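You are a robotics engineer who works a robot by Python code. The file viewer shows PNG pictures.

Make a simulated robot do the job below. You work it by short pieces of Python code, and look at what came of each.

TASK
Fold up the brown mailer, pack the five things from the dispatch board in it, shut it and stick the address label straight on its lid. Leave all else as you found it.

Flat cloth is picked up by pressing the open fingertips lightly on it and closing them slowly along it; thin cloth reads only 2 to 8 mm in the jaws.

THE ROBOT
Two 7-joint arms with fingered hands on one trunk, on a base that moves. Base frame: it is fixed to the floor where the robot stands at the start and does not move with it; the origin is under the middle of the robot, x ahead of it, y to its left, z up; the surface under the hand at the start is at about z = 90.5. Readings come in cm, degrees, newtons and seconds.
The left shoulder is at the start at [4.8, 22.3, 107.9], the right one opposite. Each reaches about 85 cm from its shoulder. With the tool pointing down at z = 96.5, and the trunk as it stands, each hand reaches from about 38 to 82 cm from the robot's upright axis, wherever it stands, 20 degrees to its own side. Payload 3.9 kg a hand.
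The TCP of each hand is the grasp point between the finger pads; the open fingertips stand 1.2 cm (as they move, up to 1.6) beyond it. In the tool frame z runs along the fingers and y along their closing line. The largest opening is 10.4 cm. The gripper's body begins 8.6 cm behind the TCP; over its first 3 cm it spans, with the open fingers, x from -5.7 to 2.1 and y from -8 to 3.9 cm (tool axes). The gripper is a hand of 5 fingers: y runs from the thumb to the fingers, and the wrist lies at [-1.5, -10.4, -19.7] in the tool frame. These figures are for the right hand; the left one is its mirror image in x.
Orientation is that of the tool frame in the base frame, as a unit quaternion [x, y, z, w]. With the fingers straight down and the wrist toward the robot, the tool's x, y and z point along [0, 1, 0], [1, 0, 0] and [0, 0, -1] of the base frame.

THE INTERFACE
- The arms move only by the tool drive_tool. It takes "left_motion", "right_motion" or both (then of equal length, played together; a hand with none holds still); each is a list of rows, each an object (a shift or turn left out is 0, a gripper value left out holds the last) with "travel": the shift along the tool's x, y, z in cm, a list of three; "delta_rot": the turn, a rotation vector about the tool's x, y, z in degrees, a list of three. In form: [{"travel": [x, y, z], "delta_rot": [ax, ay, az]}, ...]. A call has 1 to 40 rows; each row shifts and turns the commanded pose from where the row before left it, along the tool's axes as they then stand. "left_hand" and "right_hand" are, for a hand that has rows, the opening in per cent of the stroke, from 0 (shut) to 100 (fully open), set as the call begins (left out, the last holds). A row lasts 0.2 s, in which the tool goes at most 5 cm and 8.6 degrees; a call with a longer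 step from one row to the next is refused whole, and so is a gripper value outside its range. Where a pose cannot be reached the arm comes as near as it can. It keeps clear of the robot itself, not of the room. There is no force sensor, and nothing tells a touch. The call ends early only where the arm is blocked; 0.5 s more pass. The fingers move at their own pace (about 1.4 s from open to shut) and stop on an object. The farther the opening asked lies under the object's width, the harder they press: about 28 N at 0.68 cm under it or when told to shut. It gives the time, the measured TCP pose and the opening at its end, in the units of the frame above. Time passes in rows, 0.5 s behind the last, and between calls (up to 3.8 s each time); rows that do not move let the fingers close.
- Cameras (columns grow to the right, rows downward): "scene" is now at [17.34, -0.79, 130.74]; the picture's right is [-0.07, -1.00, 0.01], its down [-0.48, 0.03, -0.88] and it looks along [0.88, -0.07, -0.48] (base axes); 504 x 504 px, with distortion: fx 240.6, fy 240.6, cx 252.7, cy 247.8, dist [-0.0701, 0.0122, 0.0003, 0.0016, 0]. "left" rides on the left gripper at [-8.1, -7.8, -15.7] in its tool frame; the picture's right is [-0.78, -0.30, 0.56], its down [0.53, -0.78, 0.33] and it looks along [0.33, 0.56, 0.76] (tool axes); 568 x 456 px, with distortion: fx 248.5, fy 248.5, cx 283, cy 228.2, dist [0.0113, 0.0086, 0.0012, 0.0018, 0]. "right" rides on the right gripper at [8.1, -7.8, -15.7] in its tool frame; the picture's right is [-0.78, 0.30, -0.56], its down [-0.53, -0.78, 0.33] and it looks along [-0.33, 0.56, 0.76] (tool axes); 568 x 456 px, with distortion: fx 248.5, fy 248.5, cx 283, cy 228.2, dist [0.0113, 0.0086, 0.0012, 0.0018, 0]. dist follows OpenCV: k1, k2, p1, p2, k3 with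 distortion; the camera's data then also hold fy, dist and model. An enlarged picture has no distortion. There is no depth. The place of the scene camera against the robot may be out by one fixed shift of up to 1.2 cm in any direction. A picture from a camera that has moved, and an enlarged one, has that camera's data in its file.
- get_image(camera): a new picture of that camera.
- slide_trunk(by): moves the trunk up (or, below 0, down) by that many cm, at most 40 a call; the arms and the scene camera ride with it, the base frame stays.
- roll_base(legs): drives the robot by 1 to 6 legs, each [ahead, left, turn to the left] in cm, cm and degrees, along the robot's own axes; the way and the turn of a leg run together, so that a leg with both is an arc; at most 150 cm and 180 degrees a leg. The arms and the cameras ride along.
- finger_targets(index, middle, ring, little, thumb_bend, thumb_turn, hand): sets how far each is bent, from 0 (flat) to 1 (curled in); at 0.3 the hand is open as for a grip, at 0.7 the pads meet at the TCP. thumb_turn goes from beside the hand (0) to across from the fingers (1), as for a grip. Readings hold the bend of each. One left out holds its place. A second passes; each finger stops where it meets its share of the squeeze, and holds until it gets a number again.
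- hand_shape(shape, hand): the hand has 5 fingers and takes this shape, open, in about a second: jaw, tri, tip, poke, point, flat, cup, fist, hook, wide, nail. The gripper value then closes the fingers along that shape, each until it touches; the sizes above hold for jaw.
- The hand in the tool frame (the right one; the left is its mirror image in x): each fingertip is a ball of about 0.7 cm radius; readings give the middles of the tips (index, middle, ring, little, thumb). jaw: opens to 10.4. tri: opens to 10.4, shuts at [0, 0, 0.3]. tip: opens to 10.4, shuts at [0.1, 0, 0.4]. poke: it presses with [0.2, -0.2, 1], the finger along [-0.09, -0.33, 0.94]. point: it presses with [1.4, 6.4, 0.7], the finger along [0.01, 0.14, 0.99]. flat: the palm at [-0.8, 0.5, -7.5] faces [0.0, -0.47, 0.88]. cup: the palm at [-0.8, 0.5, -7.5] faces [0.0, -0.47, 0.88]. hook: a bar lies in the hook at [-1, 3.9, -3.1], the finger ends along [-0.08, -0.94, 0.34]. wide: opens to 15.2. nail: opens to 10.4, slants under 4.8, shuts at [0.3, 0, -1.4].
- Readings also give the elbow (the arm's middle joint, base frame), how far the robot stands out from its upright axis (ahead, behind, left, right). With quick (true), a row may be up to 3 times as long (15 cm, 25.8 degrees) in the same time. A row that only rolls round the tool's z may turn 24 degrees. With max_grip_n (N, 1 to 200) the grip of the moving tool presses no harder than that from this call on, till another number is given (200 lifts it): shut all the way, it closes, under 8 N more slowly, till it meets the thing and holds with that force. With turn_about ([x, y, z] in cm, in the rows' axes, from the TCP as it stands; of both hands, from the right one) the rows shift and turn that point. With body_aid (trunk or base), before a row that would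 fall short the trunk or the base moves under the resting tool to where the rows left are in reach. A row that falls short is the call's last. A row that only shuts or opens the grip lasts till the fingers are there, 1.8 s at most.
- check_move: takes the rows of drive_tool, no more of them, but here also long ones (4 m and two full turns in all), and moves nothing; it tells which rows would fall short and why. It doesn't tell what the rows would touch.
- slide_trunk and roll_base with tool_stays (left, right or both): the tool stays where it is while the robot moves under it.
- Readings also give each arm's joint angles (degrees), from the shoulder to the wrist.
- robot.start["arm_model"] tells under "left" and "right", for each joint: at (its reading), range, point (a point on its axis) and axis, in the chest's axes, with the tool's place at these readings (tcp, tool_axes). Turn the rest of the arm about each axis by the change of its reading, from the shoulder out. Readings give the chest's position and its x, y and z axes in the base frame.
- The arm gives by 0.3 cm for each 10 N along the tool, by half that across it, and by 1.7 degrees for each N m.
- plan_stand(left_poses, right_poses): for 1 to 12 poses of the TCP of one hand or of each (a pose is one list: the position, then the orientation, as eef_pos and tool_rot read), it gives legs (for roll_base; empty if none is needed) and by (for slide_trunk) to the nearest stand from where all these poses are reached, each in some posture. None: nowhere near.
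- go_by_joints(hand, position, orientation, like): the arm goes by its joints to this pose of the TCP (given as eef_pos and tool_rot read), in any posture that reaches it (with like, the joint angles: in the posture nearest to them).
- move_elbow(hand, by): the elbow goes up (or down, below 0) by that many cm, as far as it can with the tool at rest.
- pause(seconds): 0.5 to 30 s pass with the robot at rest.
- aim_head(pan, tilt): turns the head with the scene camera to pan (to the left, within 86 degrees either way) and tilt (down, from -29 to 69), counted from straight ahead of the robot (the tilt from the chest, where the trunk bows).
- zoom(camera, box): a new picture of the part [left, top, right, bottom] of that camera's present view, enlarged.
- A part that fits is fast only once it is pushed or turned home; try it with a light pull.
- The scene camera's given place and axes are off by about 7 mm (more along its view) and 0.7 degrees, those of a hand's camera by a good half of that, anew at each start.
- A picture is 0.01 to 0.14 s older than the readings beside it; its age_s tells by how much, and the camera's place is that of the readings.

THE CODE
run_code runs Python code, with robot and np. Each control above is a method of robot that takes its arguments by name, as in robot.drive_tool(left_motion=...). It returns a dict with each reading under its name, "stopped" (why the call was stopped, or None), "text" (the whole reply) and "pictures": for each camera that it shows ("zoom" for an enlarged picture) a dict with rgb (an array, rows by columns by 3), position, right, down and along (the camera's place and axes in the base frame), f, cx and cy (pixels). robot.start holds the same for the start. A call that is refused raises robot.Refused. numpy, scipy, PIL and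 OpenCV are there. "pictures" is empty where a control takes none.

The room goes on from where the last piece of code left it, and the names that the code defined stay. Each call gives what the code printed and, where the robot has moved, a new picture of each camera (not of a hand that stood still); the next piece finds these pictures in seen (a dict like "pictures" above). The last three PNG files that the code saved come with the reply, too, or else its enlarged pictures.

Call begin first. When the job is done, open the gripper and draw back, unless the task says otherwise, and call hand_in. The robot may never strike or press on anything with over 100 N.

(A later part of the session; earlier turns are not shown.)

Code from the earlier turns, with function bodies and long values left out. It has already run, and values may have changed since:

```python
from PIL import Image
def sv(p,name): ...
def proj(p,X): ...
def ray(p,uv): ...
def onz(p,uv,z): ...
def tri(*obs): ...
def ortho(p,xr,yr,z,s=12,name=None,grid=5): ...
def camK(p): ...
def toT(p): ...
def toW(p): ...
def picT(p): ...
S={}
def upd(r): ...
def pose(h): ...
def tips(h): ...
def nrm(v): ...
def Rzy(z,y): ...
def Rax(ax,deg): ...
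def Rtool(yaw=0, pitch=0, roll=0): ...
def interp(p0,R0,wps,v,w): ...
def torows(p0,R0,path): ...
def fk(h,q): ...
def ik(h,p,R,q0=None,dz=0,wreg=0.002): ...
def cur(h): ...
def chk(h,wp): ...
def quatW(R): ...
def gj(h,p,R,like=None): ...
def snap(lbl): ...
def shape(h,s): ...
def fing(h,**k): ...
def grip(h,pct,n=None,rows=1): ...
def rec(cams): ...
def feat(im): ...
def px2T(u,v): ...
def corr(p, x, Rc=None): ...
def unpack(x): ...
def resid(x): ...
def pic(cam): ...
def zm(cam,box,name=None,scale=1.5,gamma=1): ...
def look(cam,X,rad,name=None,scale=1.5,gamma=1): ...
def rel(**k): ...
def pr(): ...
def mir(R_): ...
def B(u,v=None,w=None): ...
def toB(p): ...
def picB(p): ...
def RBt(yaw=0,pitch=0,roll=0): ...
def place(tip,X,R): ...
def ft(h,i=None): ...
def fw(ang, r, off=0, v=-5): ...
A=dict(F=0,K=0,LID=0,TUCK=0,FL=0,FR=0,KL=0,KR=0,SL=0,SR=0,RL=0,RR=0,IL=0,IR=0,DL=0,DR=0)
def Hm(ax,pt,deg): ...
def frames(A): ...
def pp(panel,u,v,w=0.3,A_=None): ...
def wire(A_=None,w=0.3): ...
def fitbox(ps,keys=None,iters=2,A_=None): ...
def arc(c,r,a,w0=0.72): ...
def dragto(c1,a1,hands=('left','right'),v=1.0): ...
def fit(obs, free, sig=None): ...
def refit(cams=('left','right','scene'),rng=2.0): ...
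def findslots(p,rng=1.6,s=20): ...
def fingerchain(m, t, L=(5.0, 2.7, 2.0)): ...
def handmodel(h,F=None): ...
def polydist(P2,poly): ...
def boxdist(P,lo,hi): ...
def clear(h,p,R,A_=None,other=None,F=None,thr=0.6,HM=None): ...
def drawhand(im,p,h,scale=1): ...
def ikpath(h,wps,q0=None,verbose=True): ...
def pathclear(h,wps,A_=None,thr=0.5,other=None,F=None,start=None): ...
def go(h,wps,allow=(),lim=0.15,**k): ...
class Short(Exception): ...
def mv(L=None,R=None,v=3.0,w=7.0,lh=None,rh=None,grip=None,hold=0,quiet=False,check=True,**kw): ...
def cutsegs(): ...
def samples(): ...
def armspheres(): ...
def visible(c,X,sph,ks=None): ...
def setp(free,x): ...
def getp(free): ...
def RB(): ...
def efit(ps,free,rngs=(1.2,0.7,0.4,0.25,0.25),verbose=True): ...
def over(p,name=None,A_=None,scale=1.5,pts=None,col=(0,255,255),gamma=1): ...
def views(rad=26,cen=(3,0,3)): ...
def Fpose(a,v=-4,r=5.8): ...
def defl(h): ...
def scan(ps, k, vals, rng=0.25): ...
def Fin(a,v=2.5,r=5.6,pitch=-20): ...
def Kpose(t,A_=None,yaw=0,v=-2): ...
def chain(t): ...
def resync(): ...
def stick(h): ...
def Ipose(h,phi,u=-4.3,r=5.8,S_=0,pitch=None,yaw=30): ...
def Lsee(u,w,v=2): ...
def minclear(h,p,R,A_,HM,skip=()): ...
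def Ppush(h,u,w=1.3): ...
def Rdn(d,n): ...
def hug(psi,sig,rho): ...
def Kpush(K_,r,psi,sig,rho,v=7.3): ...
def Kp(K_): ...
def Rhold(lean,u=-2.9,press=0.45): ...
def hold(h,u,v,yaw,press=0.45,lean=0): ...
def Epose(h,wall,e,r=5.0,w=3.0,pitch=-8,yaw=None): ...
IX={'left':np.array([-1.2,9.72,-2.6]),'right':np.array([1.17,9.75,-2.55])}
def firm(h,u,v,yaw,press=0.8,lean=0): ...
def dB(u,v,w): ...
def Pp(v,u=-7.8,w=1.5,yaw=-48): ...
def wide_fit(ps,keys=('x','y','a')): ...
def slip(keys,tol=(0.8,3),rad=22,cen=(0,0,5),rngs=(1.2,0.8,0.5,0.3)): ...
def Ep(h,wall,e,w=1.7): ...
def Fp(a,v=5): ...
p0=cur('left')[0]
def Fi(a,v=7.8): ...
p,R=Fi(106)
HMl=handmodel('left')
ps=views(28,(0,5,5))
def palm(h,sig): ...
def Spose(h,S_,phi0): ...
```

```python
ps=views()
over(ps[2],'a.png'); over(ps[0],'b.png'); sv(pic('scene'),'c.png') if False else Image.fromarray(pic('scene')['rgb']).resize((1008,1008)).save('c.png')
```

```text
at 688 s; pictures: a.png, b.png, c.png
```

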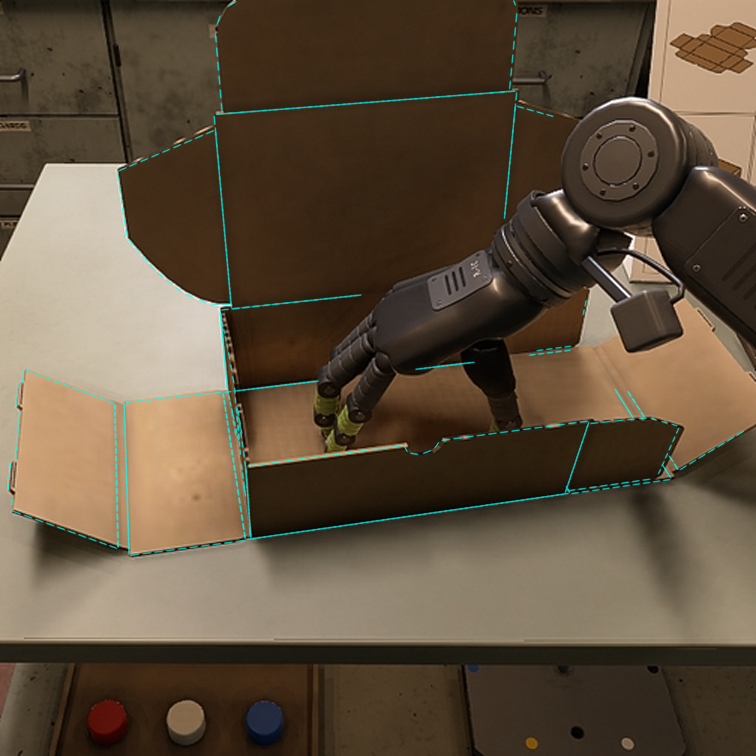

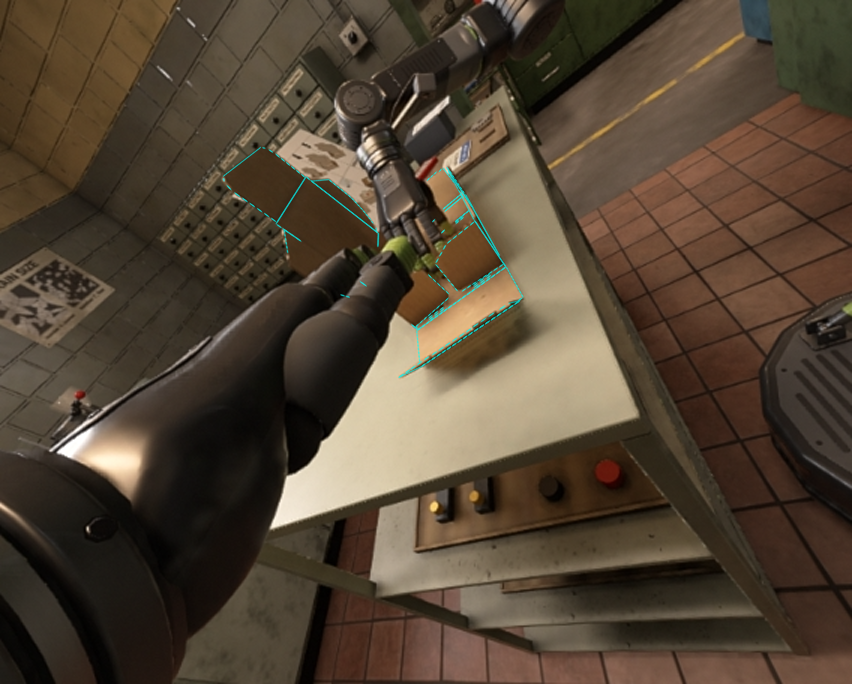

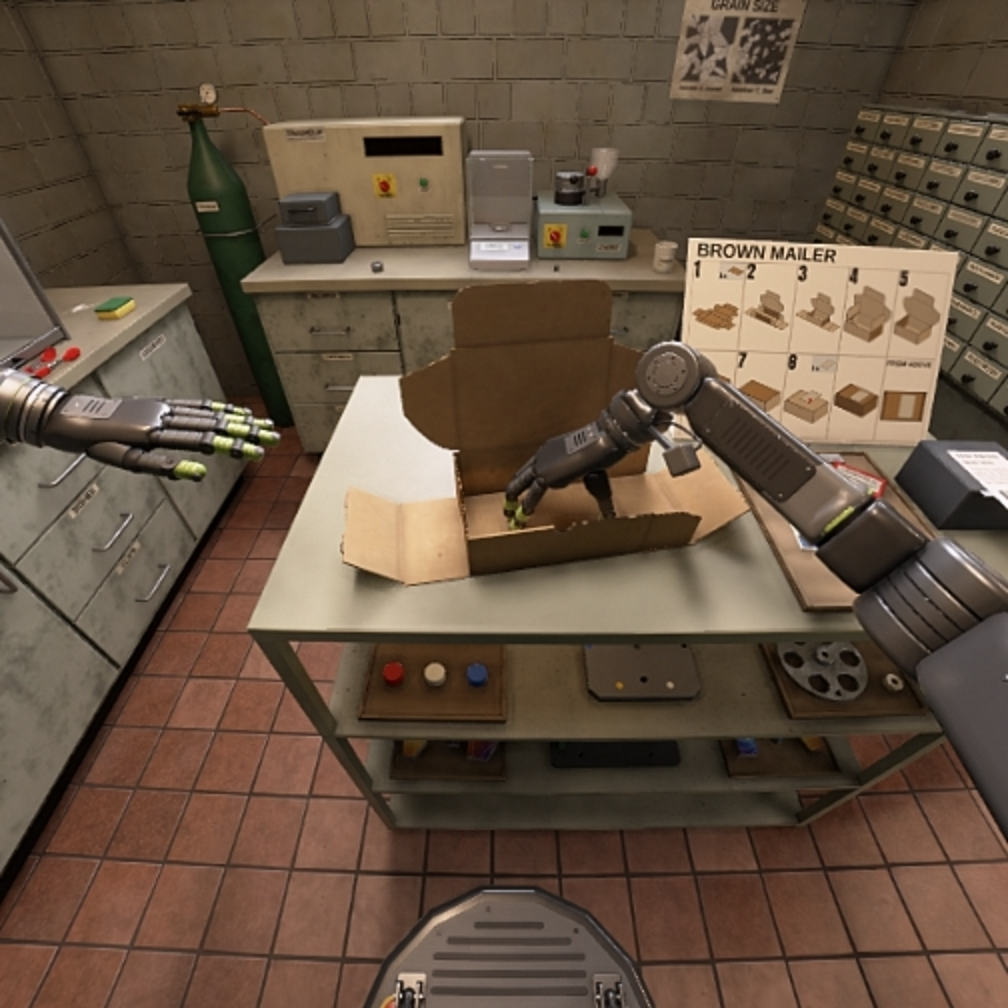

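```python
print(ft('left'))
for s_ in [0,10,25,45,60,75,92]:
    P,A_=Spose('left',s_,39); print(s_,toB(P[0]),toB(P[0]+P[1]@ft('left',1)),clear('left',*P,A_))
P0,_=Spose('left',0,39)
pre=(P0[0]+dB(0,7,0.3),P0[1])
print(pathclear('left',[ (pre[0]+[0,0,4],pre[1]),pre,(P0[0]+dB(0,1,0),P0[1])]))
```

```text
[[-1.25  9.65 -2.35]
 [ 1.1  10.59 -1.97]
 [ 3.22  9.76 -2.39]
 [ 5.52  7.45 -3.53]
 [-4.05  5.6  -4.73]]
0 [-1.1  30.47 -4.83] [ 0.   22.26  2.14] {'IL:f0': 0.6, 'IL:t0': 0.6, 'IL:t1': 0.1, 'table:t4': 0.4, 'table:th': 0.4}
10 [-1.1  29.54 -2.74] [-0.   21.33  4.23] {'IL:t1': 0.1}
25 [-1.1  27.42 -0.75] [-0.   19.21  6.22] {'IL:t1': 0.1}
45 [-1.1  24.85 -2.35] [-0.   16.63  4.62] {'SL:t1': 0.1, 'RL:t1': 0.1}
60 [-1.1  23.18 -1.67] [ 0.   14.73  5.01] {'SL:t1': 0.1}
75 [-1.1  22.03 -0.76] [ 0.   13.24  5.46] {'SL:t1': 0.1}
92 [-1.1  20.68  0.17] [ 0.   11.58  5.93] {'FL:t1': 0.5, 'SL:t1': 0.1}
{'table:t4': 0.4, 'table:th': 0.4}
at 688 s; pictures: none, as the robot has not moved
```

```python
go('left',[(pre[0]+[0,0,4],pre[1]),pre],v=2.5)
print(toB(tips('left')))
mv(L=[(P0[0]+dB(0,1,0),P0[1])],v=1.5,quiet=True)
mv(L=[Spose('left',s_,39)[0] for s_ in [3,10,17,25,35,45]],v=0.8,w=4)
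A.update(Spose('left',45,39)[1])
ps=views(); efit(ps,['x','y','a','SL','RL','IL'])
over(ps[2],'a.png'); over(ps[0],'b.png'); print(defl('left'))
```

```text
left at [48.77 37.3  -4.58] err [ 0.18  0.01 -0.12] rerr 0.2 w 9.62 q [ 54  61 -64  66 147 -73 -99]
[[-2.16 30.26  2.21]
 [ 0.19 29.25  2.34]
 [ 2.31 30.18  2.28]
 [ 4.61 32.75  2.11]
 [-4.95 34.96  2.26]]
left at [50.84 24.9  -2.3 ] err [ 0.    0.03 -0.02] rerr 0.4 w 9.62 q [ 58  55 -65  80 140 -57 -85]
fit {'x': 56.34, 'y': 0.64, 'a': 10.1, 'SL': 41.2, 'RL': 37.5, 'IL': 15.9} med res 0.04 n {'SL': 21, 'RL': 0, 'IL': 48}
(array([-0.4,  0.1, -0. ]), array([ 0.  ,  0.03, -0.02]))
at 697 s; pictures: scene, left, a.png, b.png
```

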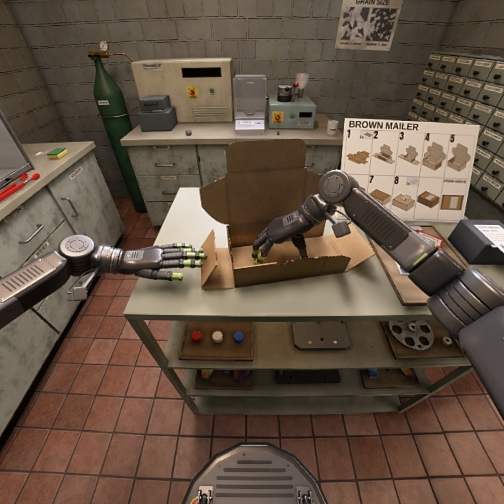

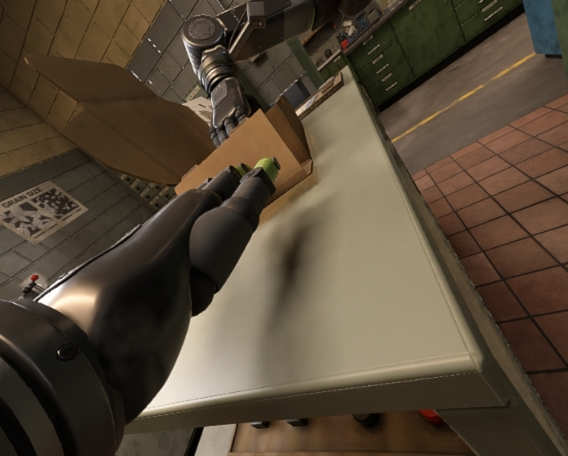

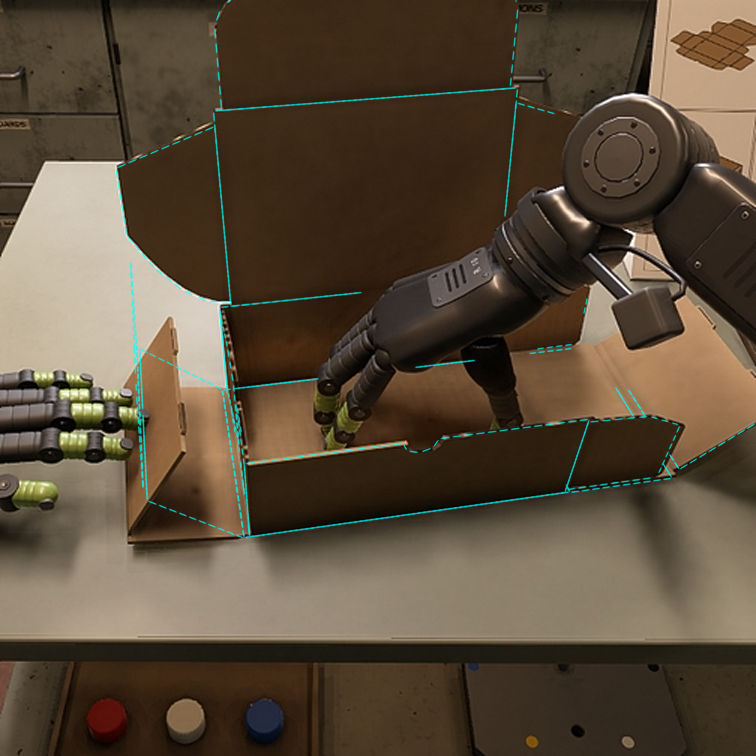

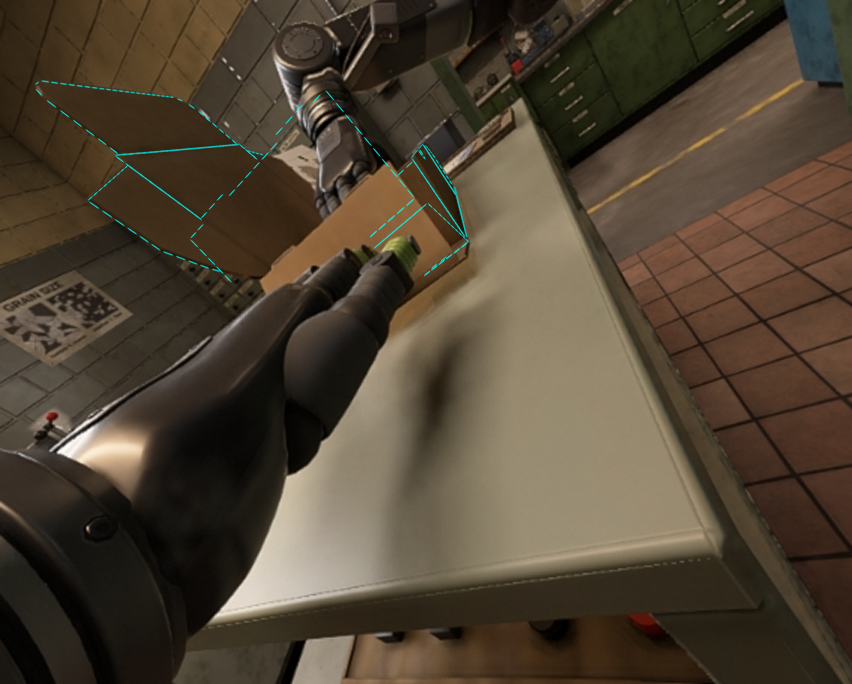

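```python
A.update(SL=10,RL=60,IL=42); efit(ps,['SL','RL','IL'],rngs=(1.5,1,0.6,0.3,0.25))
over(look('scene',B(0,16,3),9),'a.png'); over(look('left',B(-4,16,3),9),'b.png'); print(toB(tips('left')))
```

```text
fit {'SL': 7.9, 'RL': 175.8, 'IL': -83.3} med res 0.04 n {'SL': 25, 'RL': 0, 'IL': 53}
[[-2.37 17.68  4.51]
 [-0.04 16.68  4.84]
 [ 2.1  17.62  4.59]
 [ 4.39 20.19  4.41]
 [-5.18 22.37  4.54]]
at 700 s; pictures: a.png, b.png
```

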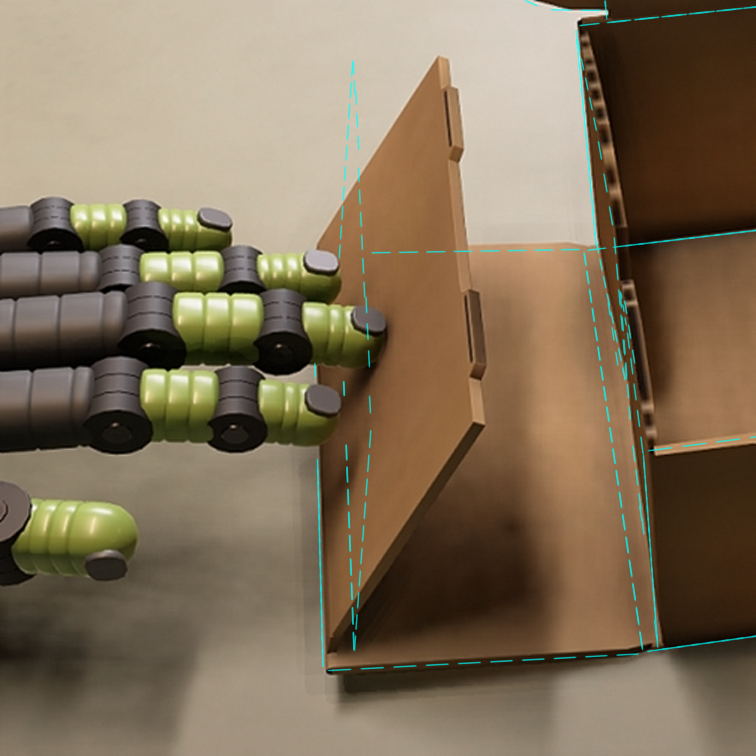

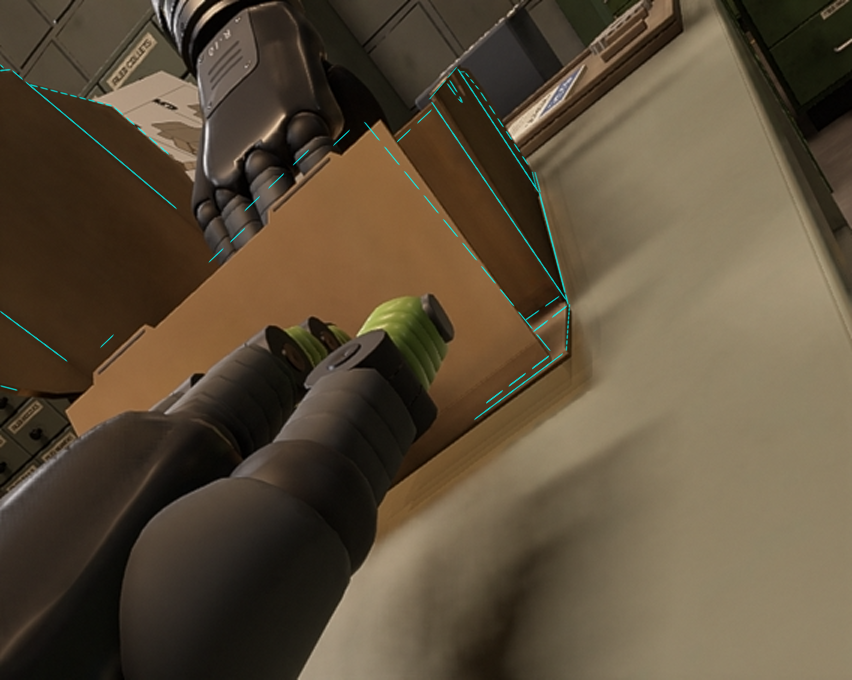

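```python
A.update(SL=8,RL=90,IL=27); efit(ps,['SL','IL'],rngs=(1,0.6,0.3,0.25))
over(look('scene',B(0,16,3),9),'a.png'); Image.fromarray(look('scene',B(-6.9,17,1.5),4)['rgb']).resize((900,900)).save('b.png')
```

```text
fit {'SL': 12.0, 'IL': 23.6} med res 0.03 n {'SL': 24, 'IL': 89}
at 702 s; pictures: a.png, b.png
```

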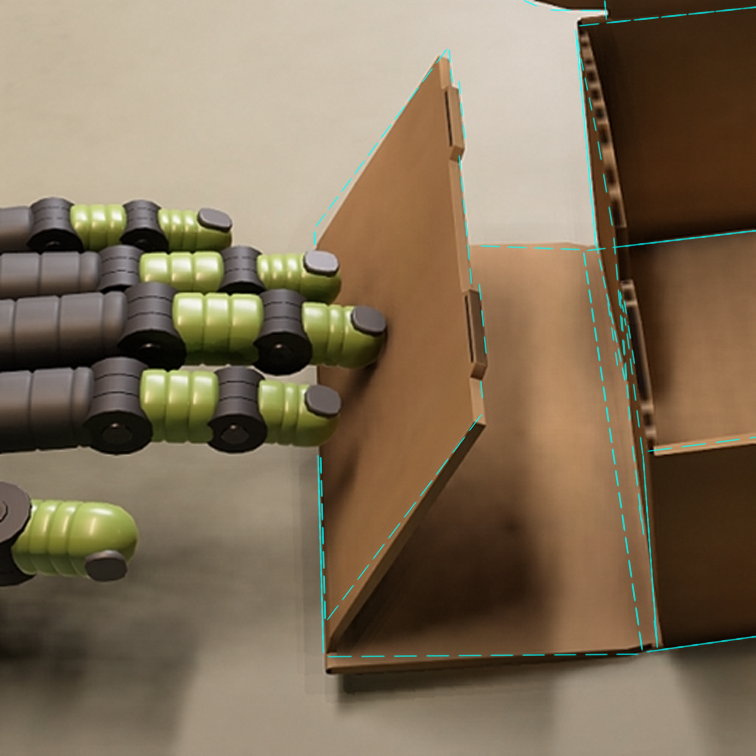

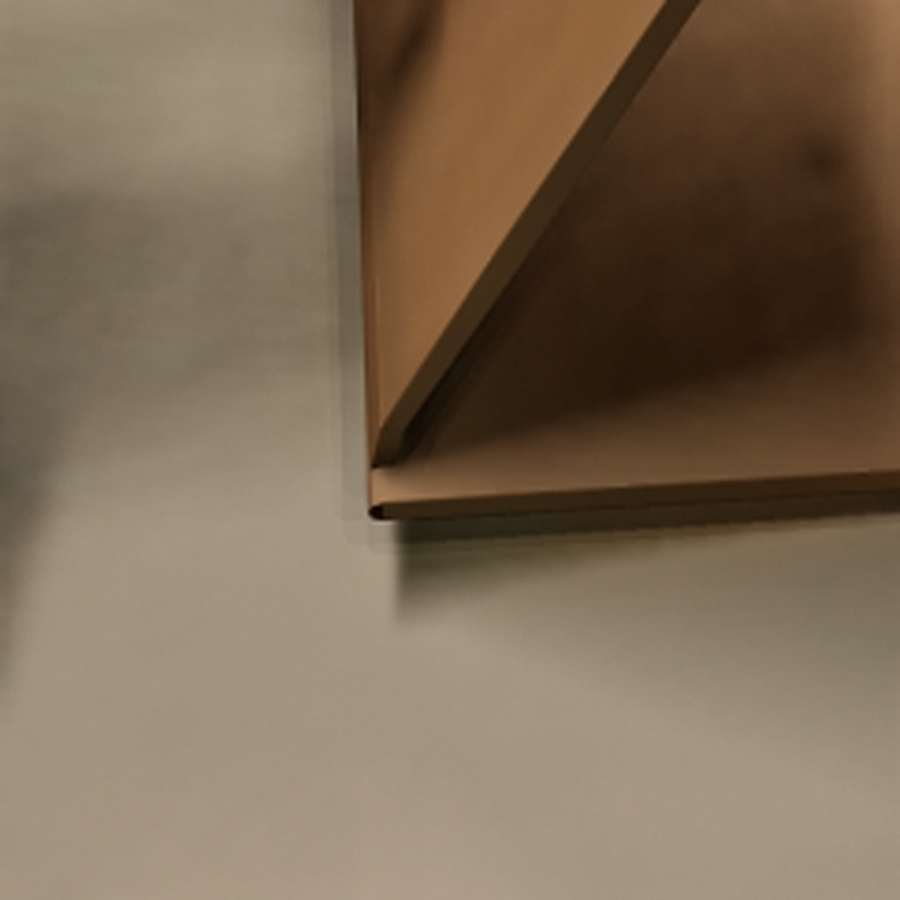

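```python
p,R=cur('left')
mv(L=[(p+dB(0,0.8,1.2),R),(p+dB(0,2.0,2.0),R),(p+dB(0,6,2.2),R)],v=0.6)
upd(robot.pause(seconds=1))
ps=views(); A.update(SL=6,RL=48,IL=36); scan(ps,'IL',np.arange(10,60,3))
efit(ps,['SL','IL'],rngs=(1,0.6,0.3,0.25))
over(look('scene',B(0,16,3),9),'a.png'); over(look('left',B(-4,16,3),9),'b.png'); print(toB(tips('left')))
```

```text
left at [49.79 30.83 -0.23] err [-0.    0.05 -0.15] rerr 0.3 w 9.62 q [ 58  61 -64  78 143 -65 -88]
fit {'SL': 4.7, 'IL': 35.2} med res 0.03 n {'SL': 39, 'IL': 84}
[[-2.36 23.67  6.54]
 [-0.06 22.57  6.91]
 [ 2.11 23.61  6.61]
 [ 4.4  26.19  6.44]
 [-5.18 28.35  6.59]]
at 711 s; pictures: scene, left, a.png, b.png
```

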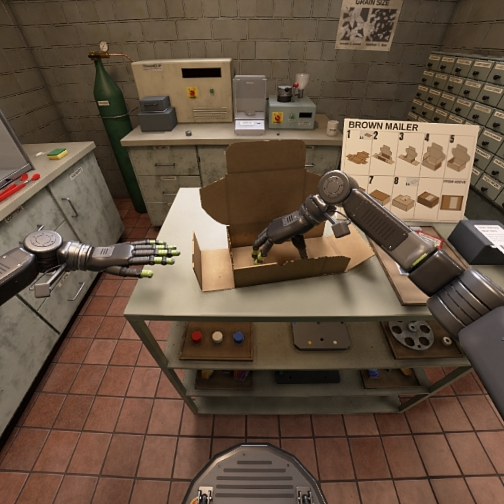

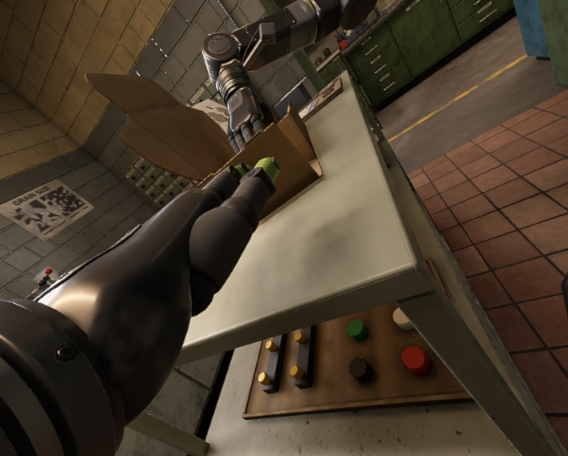

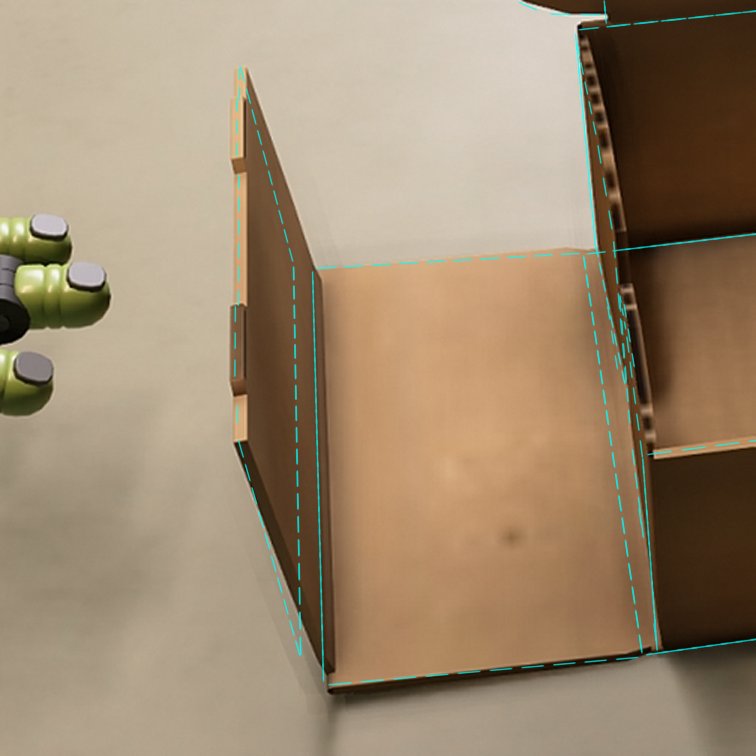

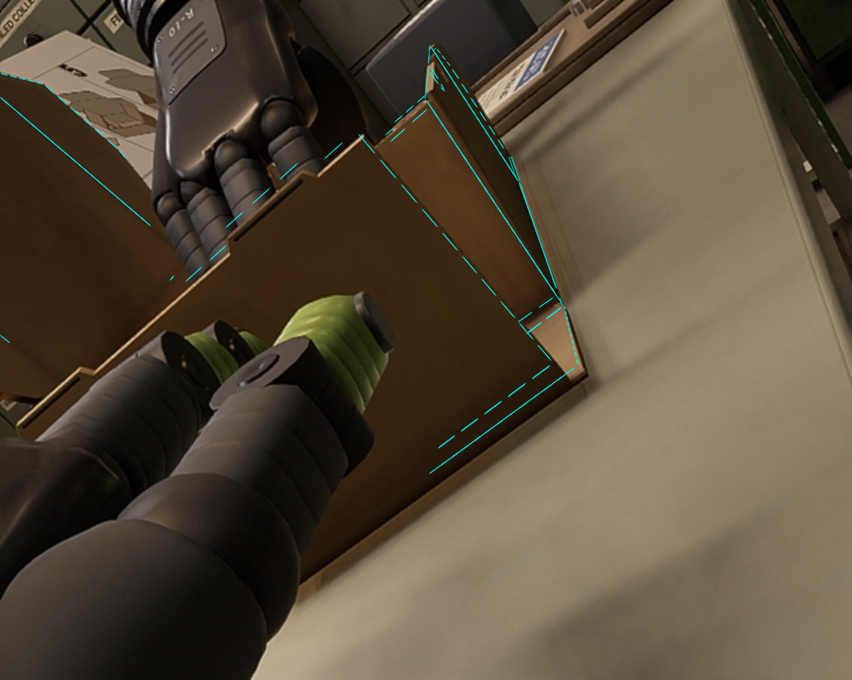

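```python
A.update(SL=3,RL=80,IL=3); efit(ps,['SL','RL'],rngs=(0.8,0.5,0.3,0.25)); over(look('scene',B(0,16,3),9),'a.png')
def rim(n,S_,phi): return {'S'+n:S_,'R'+n:min(phi,88),'I'+n:max(phi-88,0)}
def Ipinch(h,S_,phi,d=4.8,u=-0.5):
    s=1 if h=='left' else -1; n='L' if s>0 else 'R'; A_=rim(n,S_,phi)
    X=pp('I'+n,u,s*(18.8+d),0.15,A_); return (X,RBt(-s*90,90-(S_+phi))),A_
p,R=cur('left'); mv(L=[(p+dB(0,4,10),R)],quiet=True)
shape('left','jaw'); grip('left',45); upd(robot.pause(seconds=1.5)); print(ft('left'))
for s_,ph in [(3,82),(20,80),(40,78),(55,72),(70,62)]:
    P,A_=Ipinch('left',s_,ph); print(s_,toB(P[0]),clear('left',*P,A_))
```

```text
fit {'SL': 3.3, 'RL': 78.9} med res 0.03 n {'SL': 39, 'RL': 0}
[[-0.54  3.02  0.4 ]
 [ 1.08  3.01  0.45]
 [ 2.81  3.13 -0.05]
 [ 4.26  3.34 -1.11]
 [-0.04 -3.23  0.3 ]]
3 [-0.5  18.57  6.01] {}
20 [-0.5  16.71  8.05] {}
40 [-0.5  13.82  9.67] {}
55 [-0.5  11.7  10.48] {}
70 [-0.5   9.65 11.05] {'HAND:f1-f1': 1.1}
at 719 s; pictures: scene, left, a.png
```

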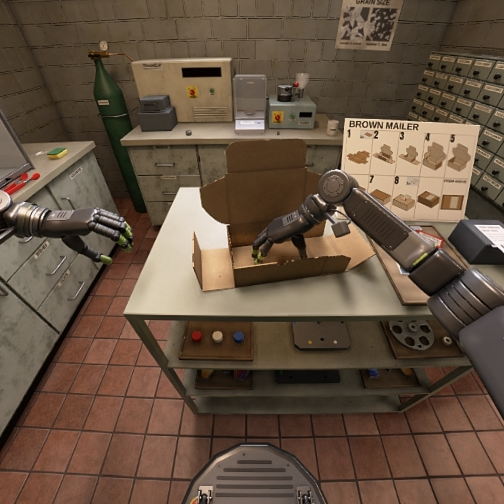

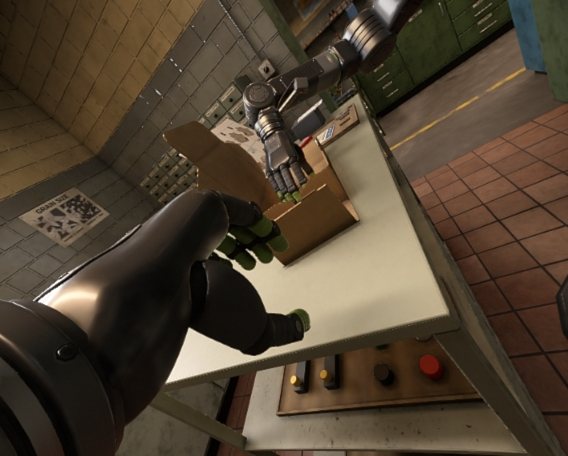

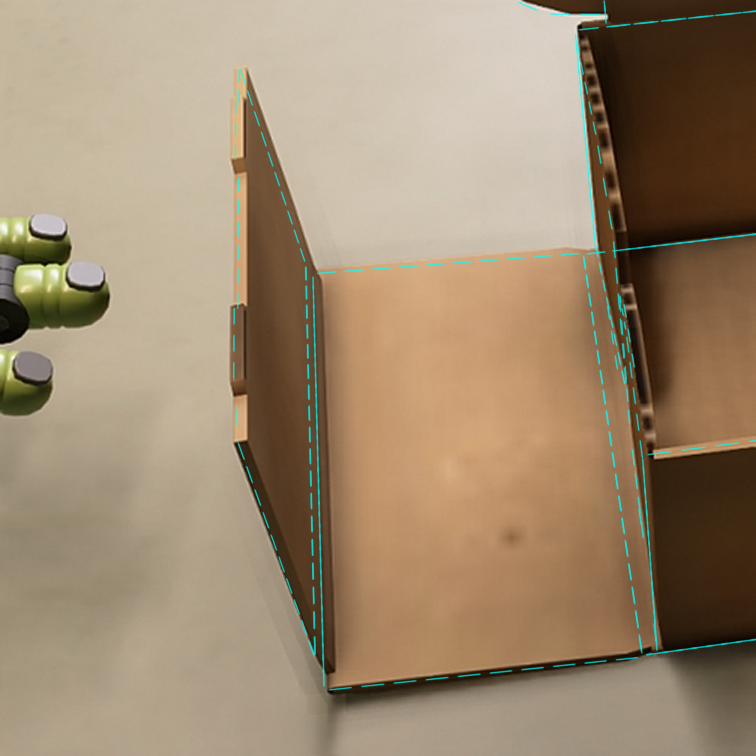

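```python
P0,_=Ipinch('left',3,82,d=4.5); P0=(P0[0]+dB(0,-0.15,0),P0[1])
path=[Ipinch('left',s_,ph,d=4.5)[0] for s_,ph in [(10,81),(20,80),(30,79),(40,77),(50,73),(58,68)]]
up=(P0[0]+[0,0,8],P0[1])
ikpath('left',[up,P0]+path)
go('left',[up],v=3); go('left',[P0],v=2)
Image.fromarray(look('scene',B(0,16,6),11)['rgb']).save('a.png')
```

```text
left ik worst 0.0 qmin [ 83.  11. -93.  62.  99. -93. -45.] qmax [102.  44. -75.  86. 114. -64. -28.]
left at [52.74 18.84 13.72] err [ 0.12  0.18 -0.06] rerr 0.3 w 4.64 q [ 91  44 -75  85 114 -71 -40]
left at [52.58 18.98  5.78] err [-0.05  0.32  0.  ] rerr 0.2 w 4.64 q [ 82  45 -76  86 111 -64 -45]
at 725 s; pictures: scene, left, a.png
```

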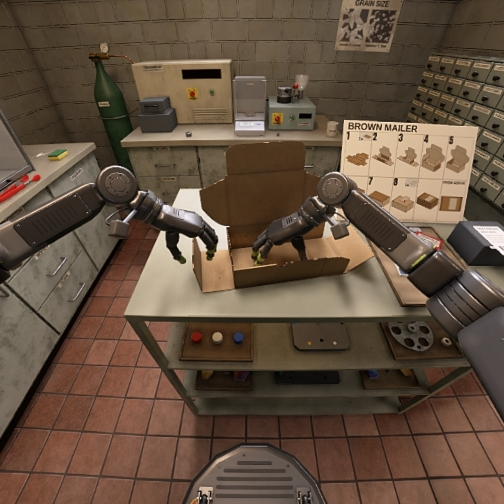

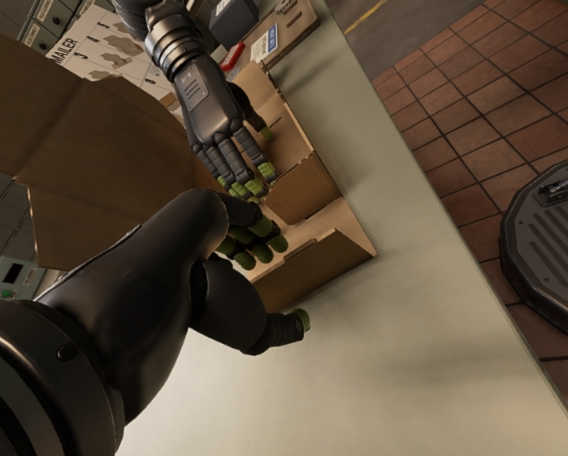

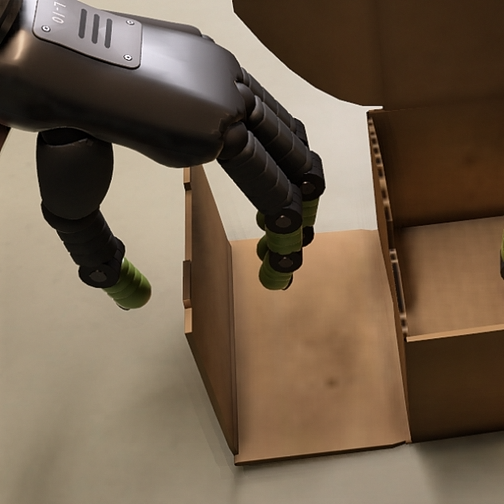

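```python
grip('left',0,12,rows=1); upd(robot.pause(seconds=0.5)); print(S['left_width'],ft('left'),defl('left'))
mv(L=path,v=0.7,w=4)
A.update(rim('L',58,68)); ps=views(); efit(ps,['x','y','a','SL','RL'],rngs=(1,0.6,0.3,0.25))
over(look('scene',B(0,10,6),14),'a.png'); print(ft('left'),defl('left'))
```

```text
0.1 [[-0.6   0.33  0.46]
 [ 1.08  0.42  0.23]
 [ 2.77  0.28  0.17]
 [ 4.32  0.13 -1.21]
 [-0.03 -1.06  0.2 ]] (array([ 0. ,  0.1, -0.2]), array([-0.05,  0.32,  0.03]))
left at [53.81 11.95 10.69] err [ 0.   -0.06  0.11] rerr 0.2 w 0.06 q [101  11 -92  63  98 -93 -28]
fit {'x': 56.32, 'y': 0.63, 'a': 10.2, 'SL': 58.8, 'RL': 64.2} med res 0.03 n {'SL': 30, 'RL': 0}
[[-0.57  0.28  0.38]
 [ 1.    0.44  0.41]
 [ 2.77  0.28  0.17]
 [ 4.32  0.13 -1.21]
 [ 0.02 -1.01  0.31]] (array([ 0. ,  0.1, -0.2]), array([ 0.  , -0.06,  0.11]))
at 734 s; pictures: scene, left, a.png
```

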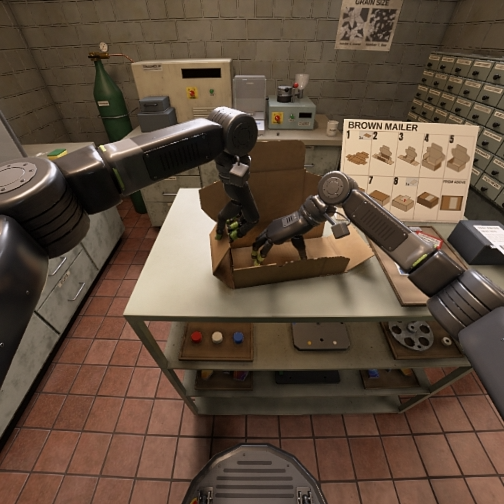

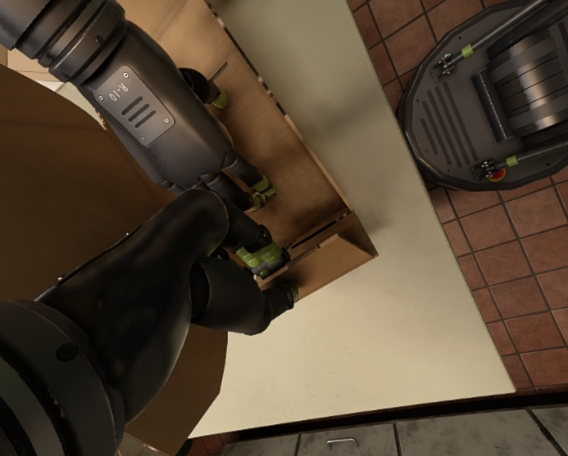

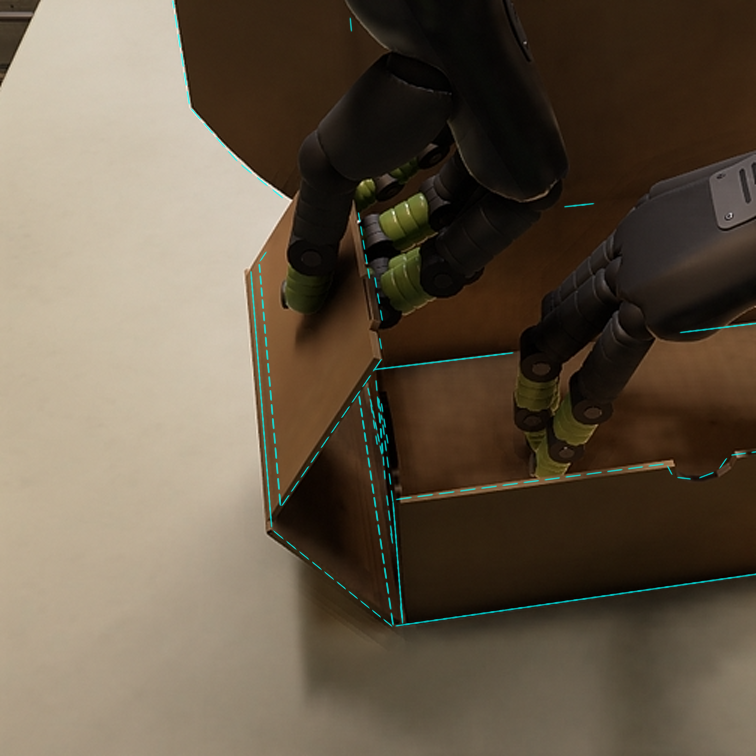

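```python
mv(L=[Ipinch('left',s_,ph,d=4.5)[0] for s_,ph in [(64,63),(68,60)]],v=0.7,w=4,hold=15)
mv(L=[Ipinch('left',s_,ph,d=4.5)[0] for s_,ph in [(58,66),(50,68),(42,70)]],v=0.7,w=4)
grip('left',55); upd(robot.pause(seconds=0.5))
A.update(rim('L',40,68)); ps=views(); efit(ps,['SL','RL'],rngs=(1.2,0.8,0.5,0.3,0.25))
over(look('scene',B(0,10,6),14),'a.png')
```

```text
left at [53.91 10.61 10.95] err [-0.08 -0.14 -0.09] rerr 0.1 w 0.0 q [102   8 -92  59  98 -95 -28]
left at [53.25 14.59  9.88] err [-0.04 -0.01 -0.01] rerr 0.2 w 0.0 q [ 97  25 -86  76 100 -83 -28]
fit {'SL': 42.3, 'RL': 67.9} med res 0.04 n {'SL': 35, 'RL': 0}
at 745 s; pictures: scene, left, a.png
```

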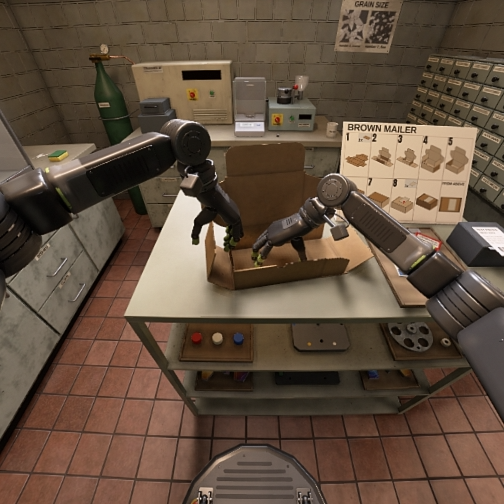

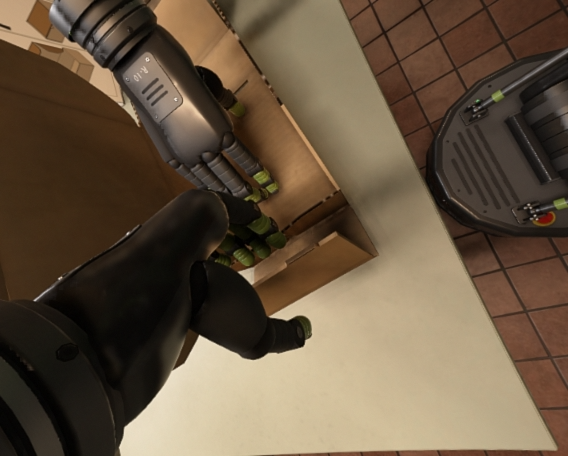

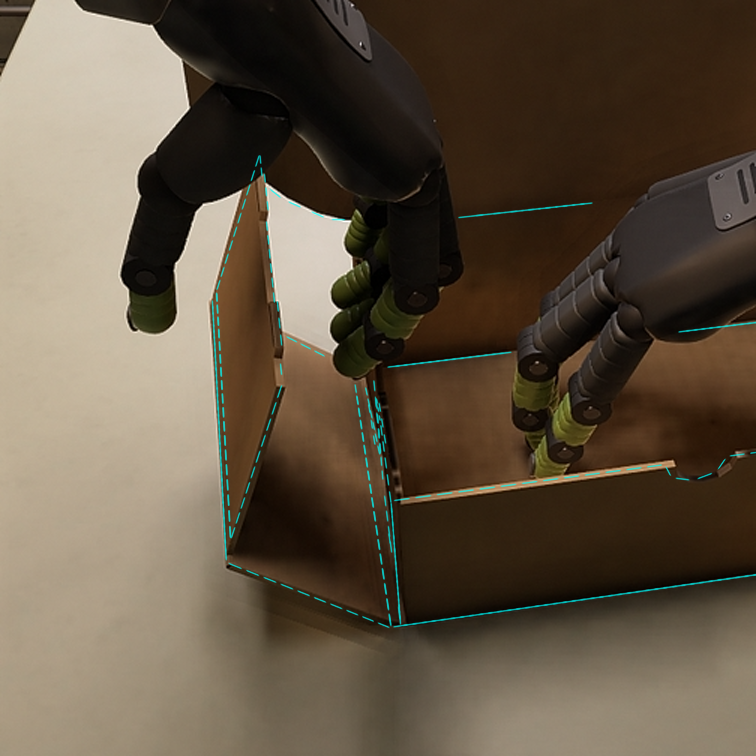

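```python
p,R=cur('left'); up=p-R[:,2]*6
go('left',[(up,R),(B(-0.5,24,18),RBt(-90,30))],v=2.5)
p,R=cur('right'); Rh=firm('right',-1,-7,78,0.75)
print(clear('right',*Rh))
mv(R=[(p+[0,0,2],R),(Rh[0]+[0,0,2],Rh[1]),Rh],v=1.5)
print(toB(tips('right')))
grip('left',100,200)
FT={}
for b in [0.1,0.2,0.3,0.4,0.5,0.56,0.62,0.68]:
    fing('left',index=b,middle=b,ring=b,little=min(b,0.3),thumb_bend=0.62,thumb_turn=1); upd(robot.pause(seconds=1.0)); FT[b]=ft('left').copy(); print(b,FT[b][:3].round(2).tolist(),FT[b][4].round(2))
```

```text
left at [51.53 24.07 18.1 ] err [-0.04 -0.09  0.03] rerr 0.2 w 5.58 q [ 76  56 -58  86 133 -67 -58]
{'BASE:t0': -0.5, 'BASE:t1': -0.7, 'BASE:t2': -0.3, 'SR:t4': -0.8, 'table:t0': -0.2, 'table:t1': -0.4, 'table:t2': -0.0, 'table:t4': -0.5}
right at [56.95 -6.41  1.23] err [0.02 0.09 0.63] rerr 0.2 w 10.06 q [ 69  26 -54  66  93 -81 -58]
[[ -0.04  -1.26   1.16]
 [  1.61  -1.57   0.97]
 [  3.28  -1.88   1.35]
 [  4.72  -2.43   3.33]
 [ -1.87 -12.96   0.79]]
0.1 [[-1.0, 8.37, -1.2], [1.08, 9.26, -0.7], [3.07, 8.68, -1.28]] [-0.07 -1.79  0.27]
0.2 [[-0.77, 7.31, -0.46], [1.07, 7.57, 0.03], [2.87, 7.31, -0.56]] [-0.03 -1.95  0.24]
0.3 [[-0.6, 5.8, 0.27], [1.15, 5.93, 0.46], [2.75, 5.88, 0.08]] [ 0.01 -1.85  0.32]
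0.4 [[-0.58, 4.54, 0.39], [1.18, 4.57, 0.35], [2.75, 4.66, 0.03]] [ 0.01 -1.85  0.32]
0.5 [[-0.64, 3.3, 0.4], [1.09, 3.38, 0.44], [2.74, 3.34, 0.02]] [ 0.01 -1.85  0.32]
0.56 [[-0.54, 2.47, 0.45], [1.07, 2.64, 0.4], [2.68, 2.63, 0.05]] [ 0.01 -1.85  0.32]
0.62 [[-0.6, 1.64, 0.38], [1.05, 1.82, 0.45], [2.63, 1.73, 0.02]] [ 0.01 -1.85  0.32]
0.68 [[-0.64, 0.88, 0.39], [1.07, 0.95, 0.44], [2.69, 0.94, -0.01]] [ 0.01 -1.85  0.32]
at 775 s; pictures: scene, right, left
```

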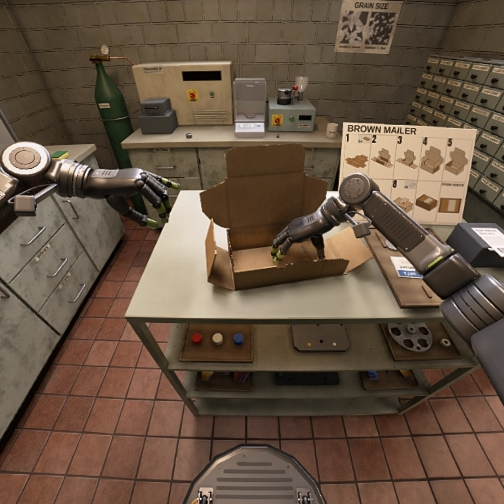

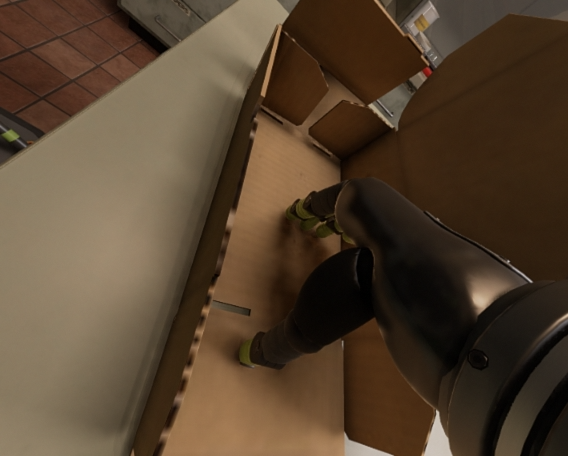

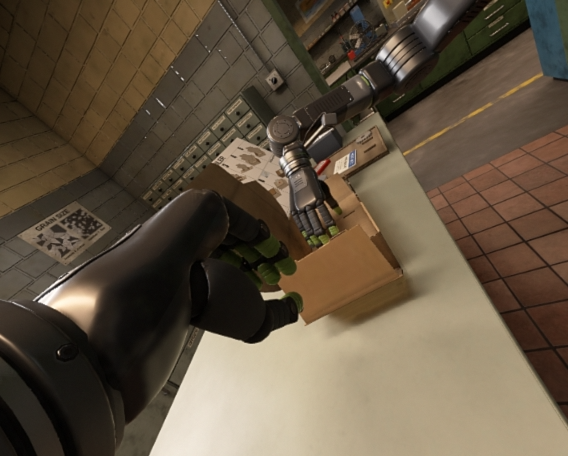

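```python
fing('left',index=.1,middle=.1,ring=.1,little=.1); upd(robot.pause(seconds=1.5)); F01=ft('left').copy(); print(F01)
ps=views(); efit(ps,['x','y','a','SL','RL','F','K','FL','KL'],rngs=(0.8,0.5,0.3,0.25)); over(ps[1],'a.png')
TH={'left':np.array([0,-1.85,0.32]),'right':np.array([0,-1.85,0.32])}
def Tpose(h,S_,pitch,r=5.0,u=-0.8,off=0):
    s=1 if h=='left' else -1; n='L' if s>0 else 'R'
    X=pp('S'+n,u,s*(10.85+r),-0.78-off,{'S'+n:S_}); return place(TH[h],X,RBt(-s*90,pitch))
def Fb(h,b):
    y=np.interp(b,[0.1,0.2,0.3,0.7],[8.8,7.4,5.85,0.68]); z=np.interp(b,[.1,.2,.3,.7],[-1.3,-0.6,0,0]); sg=1 if h=='left' else -1
    return np.array([[-0.6*sg,y,0.38+z],[1.08*sg,y+0.1,0.44+z],[2.75*sg,y+0.05,z],[4.3*sg,y+0.2,-1.2+z],TH[h]])
for s_,pt in [(42,62),(50,60),(60,56),(75,50),(90,46)]:
    P=Tpose('left',s_,pt); print(s_,toB(P[0]),clear('left',*P,rim('L',s_,68)))
def rollstep(h,be,d=3.7,S_=90,r=5.0):
    s=1 if h=='left' else -1; n='L' if s>0 else 'R'; A_=rim(n,S_,be)
    Xf=toB(pp('I'+n,0,s*(18.8+d),-0.72,A_)); Xt=toB(pp('S'+n,0,s*(10.85+r),-0.78,A_)); D=Xf-Xt
    return np.degrees(np.arctan2(D[2],-s*D[1])),0.3+(7.7-np.linalg.norm(D))/13,A_
for be,d in [(68,3.7),(90,3.7),(120,3.7),(150,3.5),(165,3.2),(180,2.6)]:
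    pt,b,A_=rollstep('left',be,d); P=Tpose('left',90,pt); print(be,round(pt),round(b,2),clear('left',*P,A_,F=Fb('left',b)))
ikpath('left',[Tpose('left',s_,pt) for s_,pt in [(42,62),(50,60),(60,56),(75,50),(90,46),(90,30),(90,10),(90,-15)]]);
```

```text
[[-1.05  8.34 -1.08]
 [ 1.    9.14 -0.75]
 [ 3.13  8.61 -1.35]
 [ 5.01  7.09 -2.98]
 [ 0.04 -1.68  0.1 ]]
fit {'x': 56.4, 'y': 0.54, 'a': 10.6, 'SL': 42.0, 'RL': 67.2, 'F': 88.0, 'K': 86.2, 'FL': 89.6, 'KL': 90.9} med res 0.02 n {'SL': 25, 'RL': 0, 'F': 89, 'K': 0, 'FL': 42, 'KL': 39}
42 [-0.8  14.6   4.59] {'SL:t4': -0.1, 'IL:f0': 0.0, 'IL:f1': 0.0, 'IL:f2': 0.0, 'IL:t0': 0.0, 'IL:t1': 0.3, 'IL:t2': 0.0, 'IL:t3': -0.6}
50 [-0.8  14.13  5.14] {'SL:t4': -0.1, 'IL:f0': 0.5, 'IL:f1': 0.3, 'IL:t0': -0.0, 'IL:t1': 0.3, 'IL:t2': -0.1, 'IL:t3': 0.4}
60 [-0.8  13.39  5.73] {'SL:t4': -0.1, 'IL:t0': -0.1, 'IL:t1': 0.5, 'IL:t2': 0.0}
75 [-0.8  12.1   6.36] {'SL:t4': -0.0}
90 [-0.8  10.73  6.7 ] {'FL:t4': 0.3, 'SL:t4': 0.0}
68 45 0.38 {'FL:t4': 0.3, 'SL:t4': -0.0, 'IL:t0': -0.1, 'IL:t1': -0.1, 'IL:t2': 0.3}
90 31 0.42 {'FL:t4': 0.3, 'SL:t4': -0.0, 'IL:t0': -0.0, 'IL:t1': -0.0, 'IL:t2': 0.3}
120 13 0.48 {'FL:t4': 0.3, 'SL:t4': -0.0, 'IL:t0': -0.0, 'IL:t1': -0.0, 'IL:t2': 0.3}
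150 -4 0.57 {'FL:t4': 0.3, 'SL:t4': -0.0, 'IL:t0': -0.0, 'IL:t1': 0.0, 'IL:t2': 0.2}
165 -10 0.63 {'FL:t4': 0.3, 'SL:t4': -0.0, 'IL:t0': -0.0, 'IL:t1': 0.1, 'IL:t2': 0.2}
180 -7 0.7 {'FL:t0': 0.4, 'FL:t4': 0.3, 'KL:t1': 0.5, 'KL:t2': 0.4, 'SL:t4': -0.0, 'IL:t0': 0.0, 'IL:t1': 0.1, 'IL:t2': 0.1, 'IL:t3': 0.4}
left ik worst 0.0 qmin [ 41.  23. -86.  74.  98. -73. -96.] qmax [ 91.  40. -40.  85. 150. -49. -29.]
at 780 s; pictures: scene, left, a.png
```

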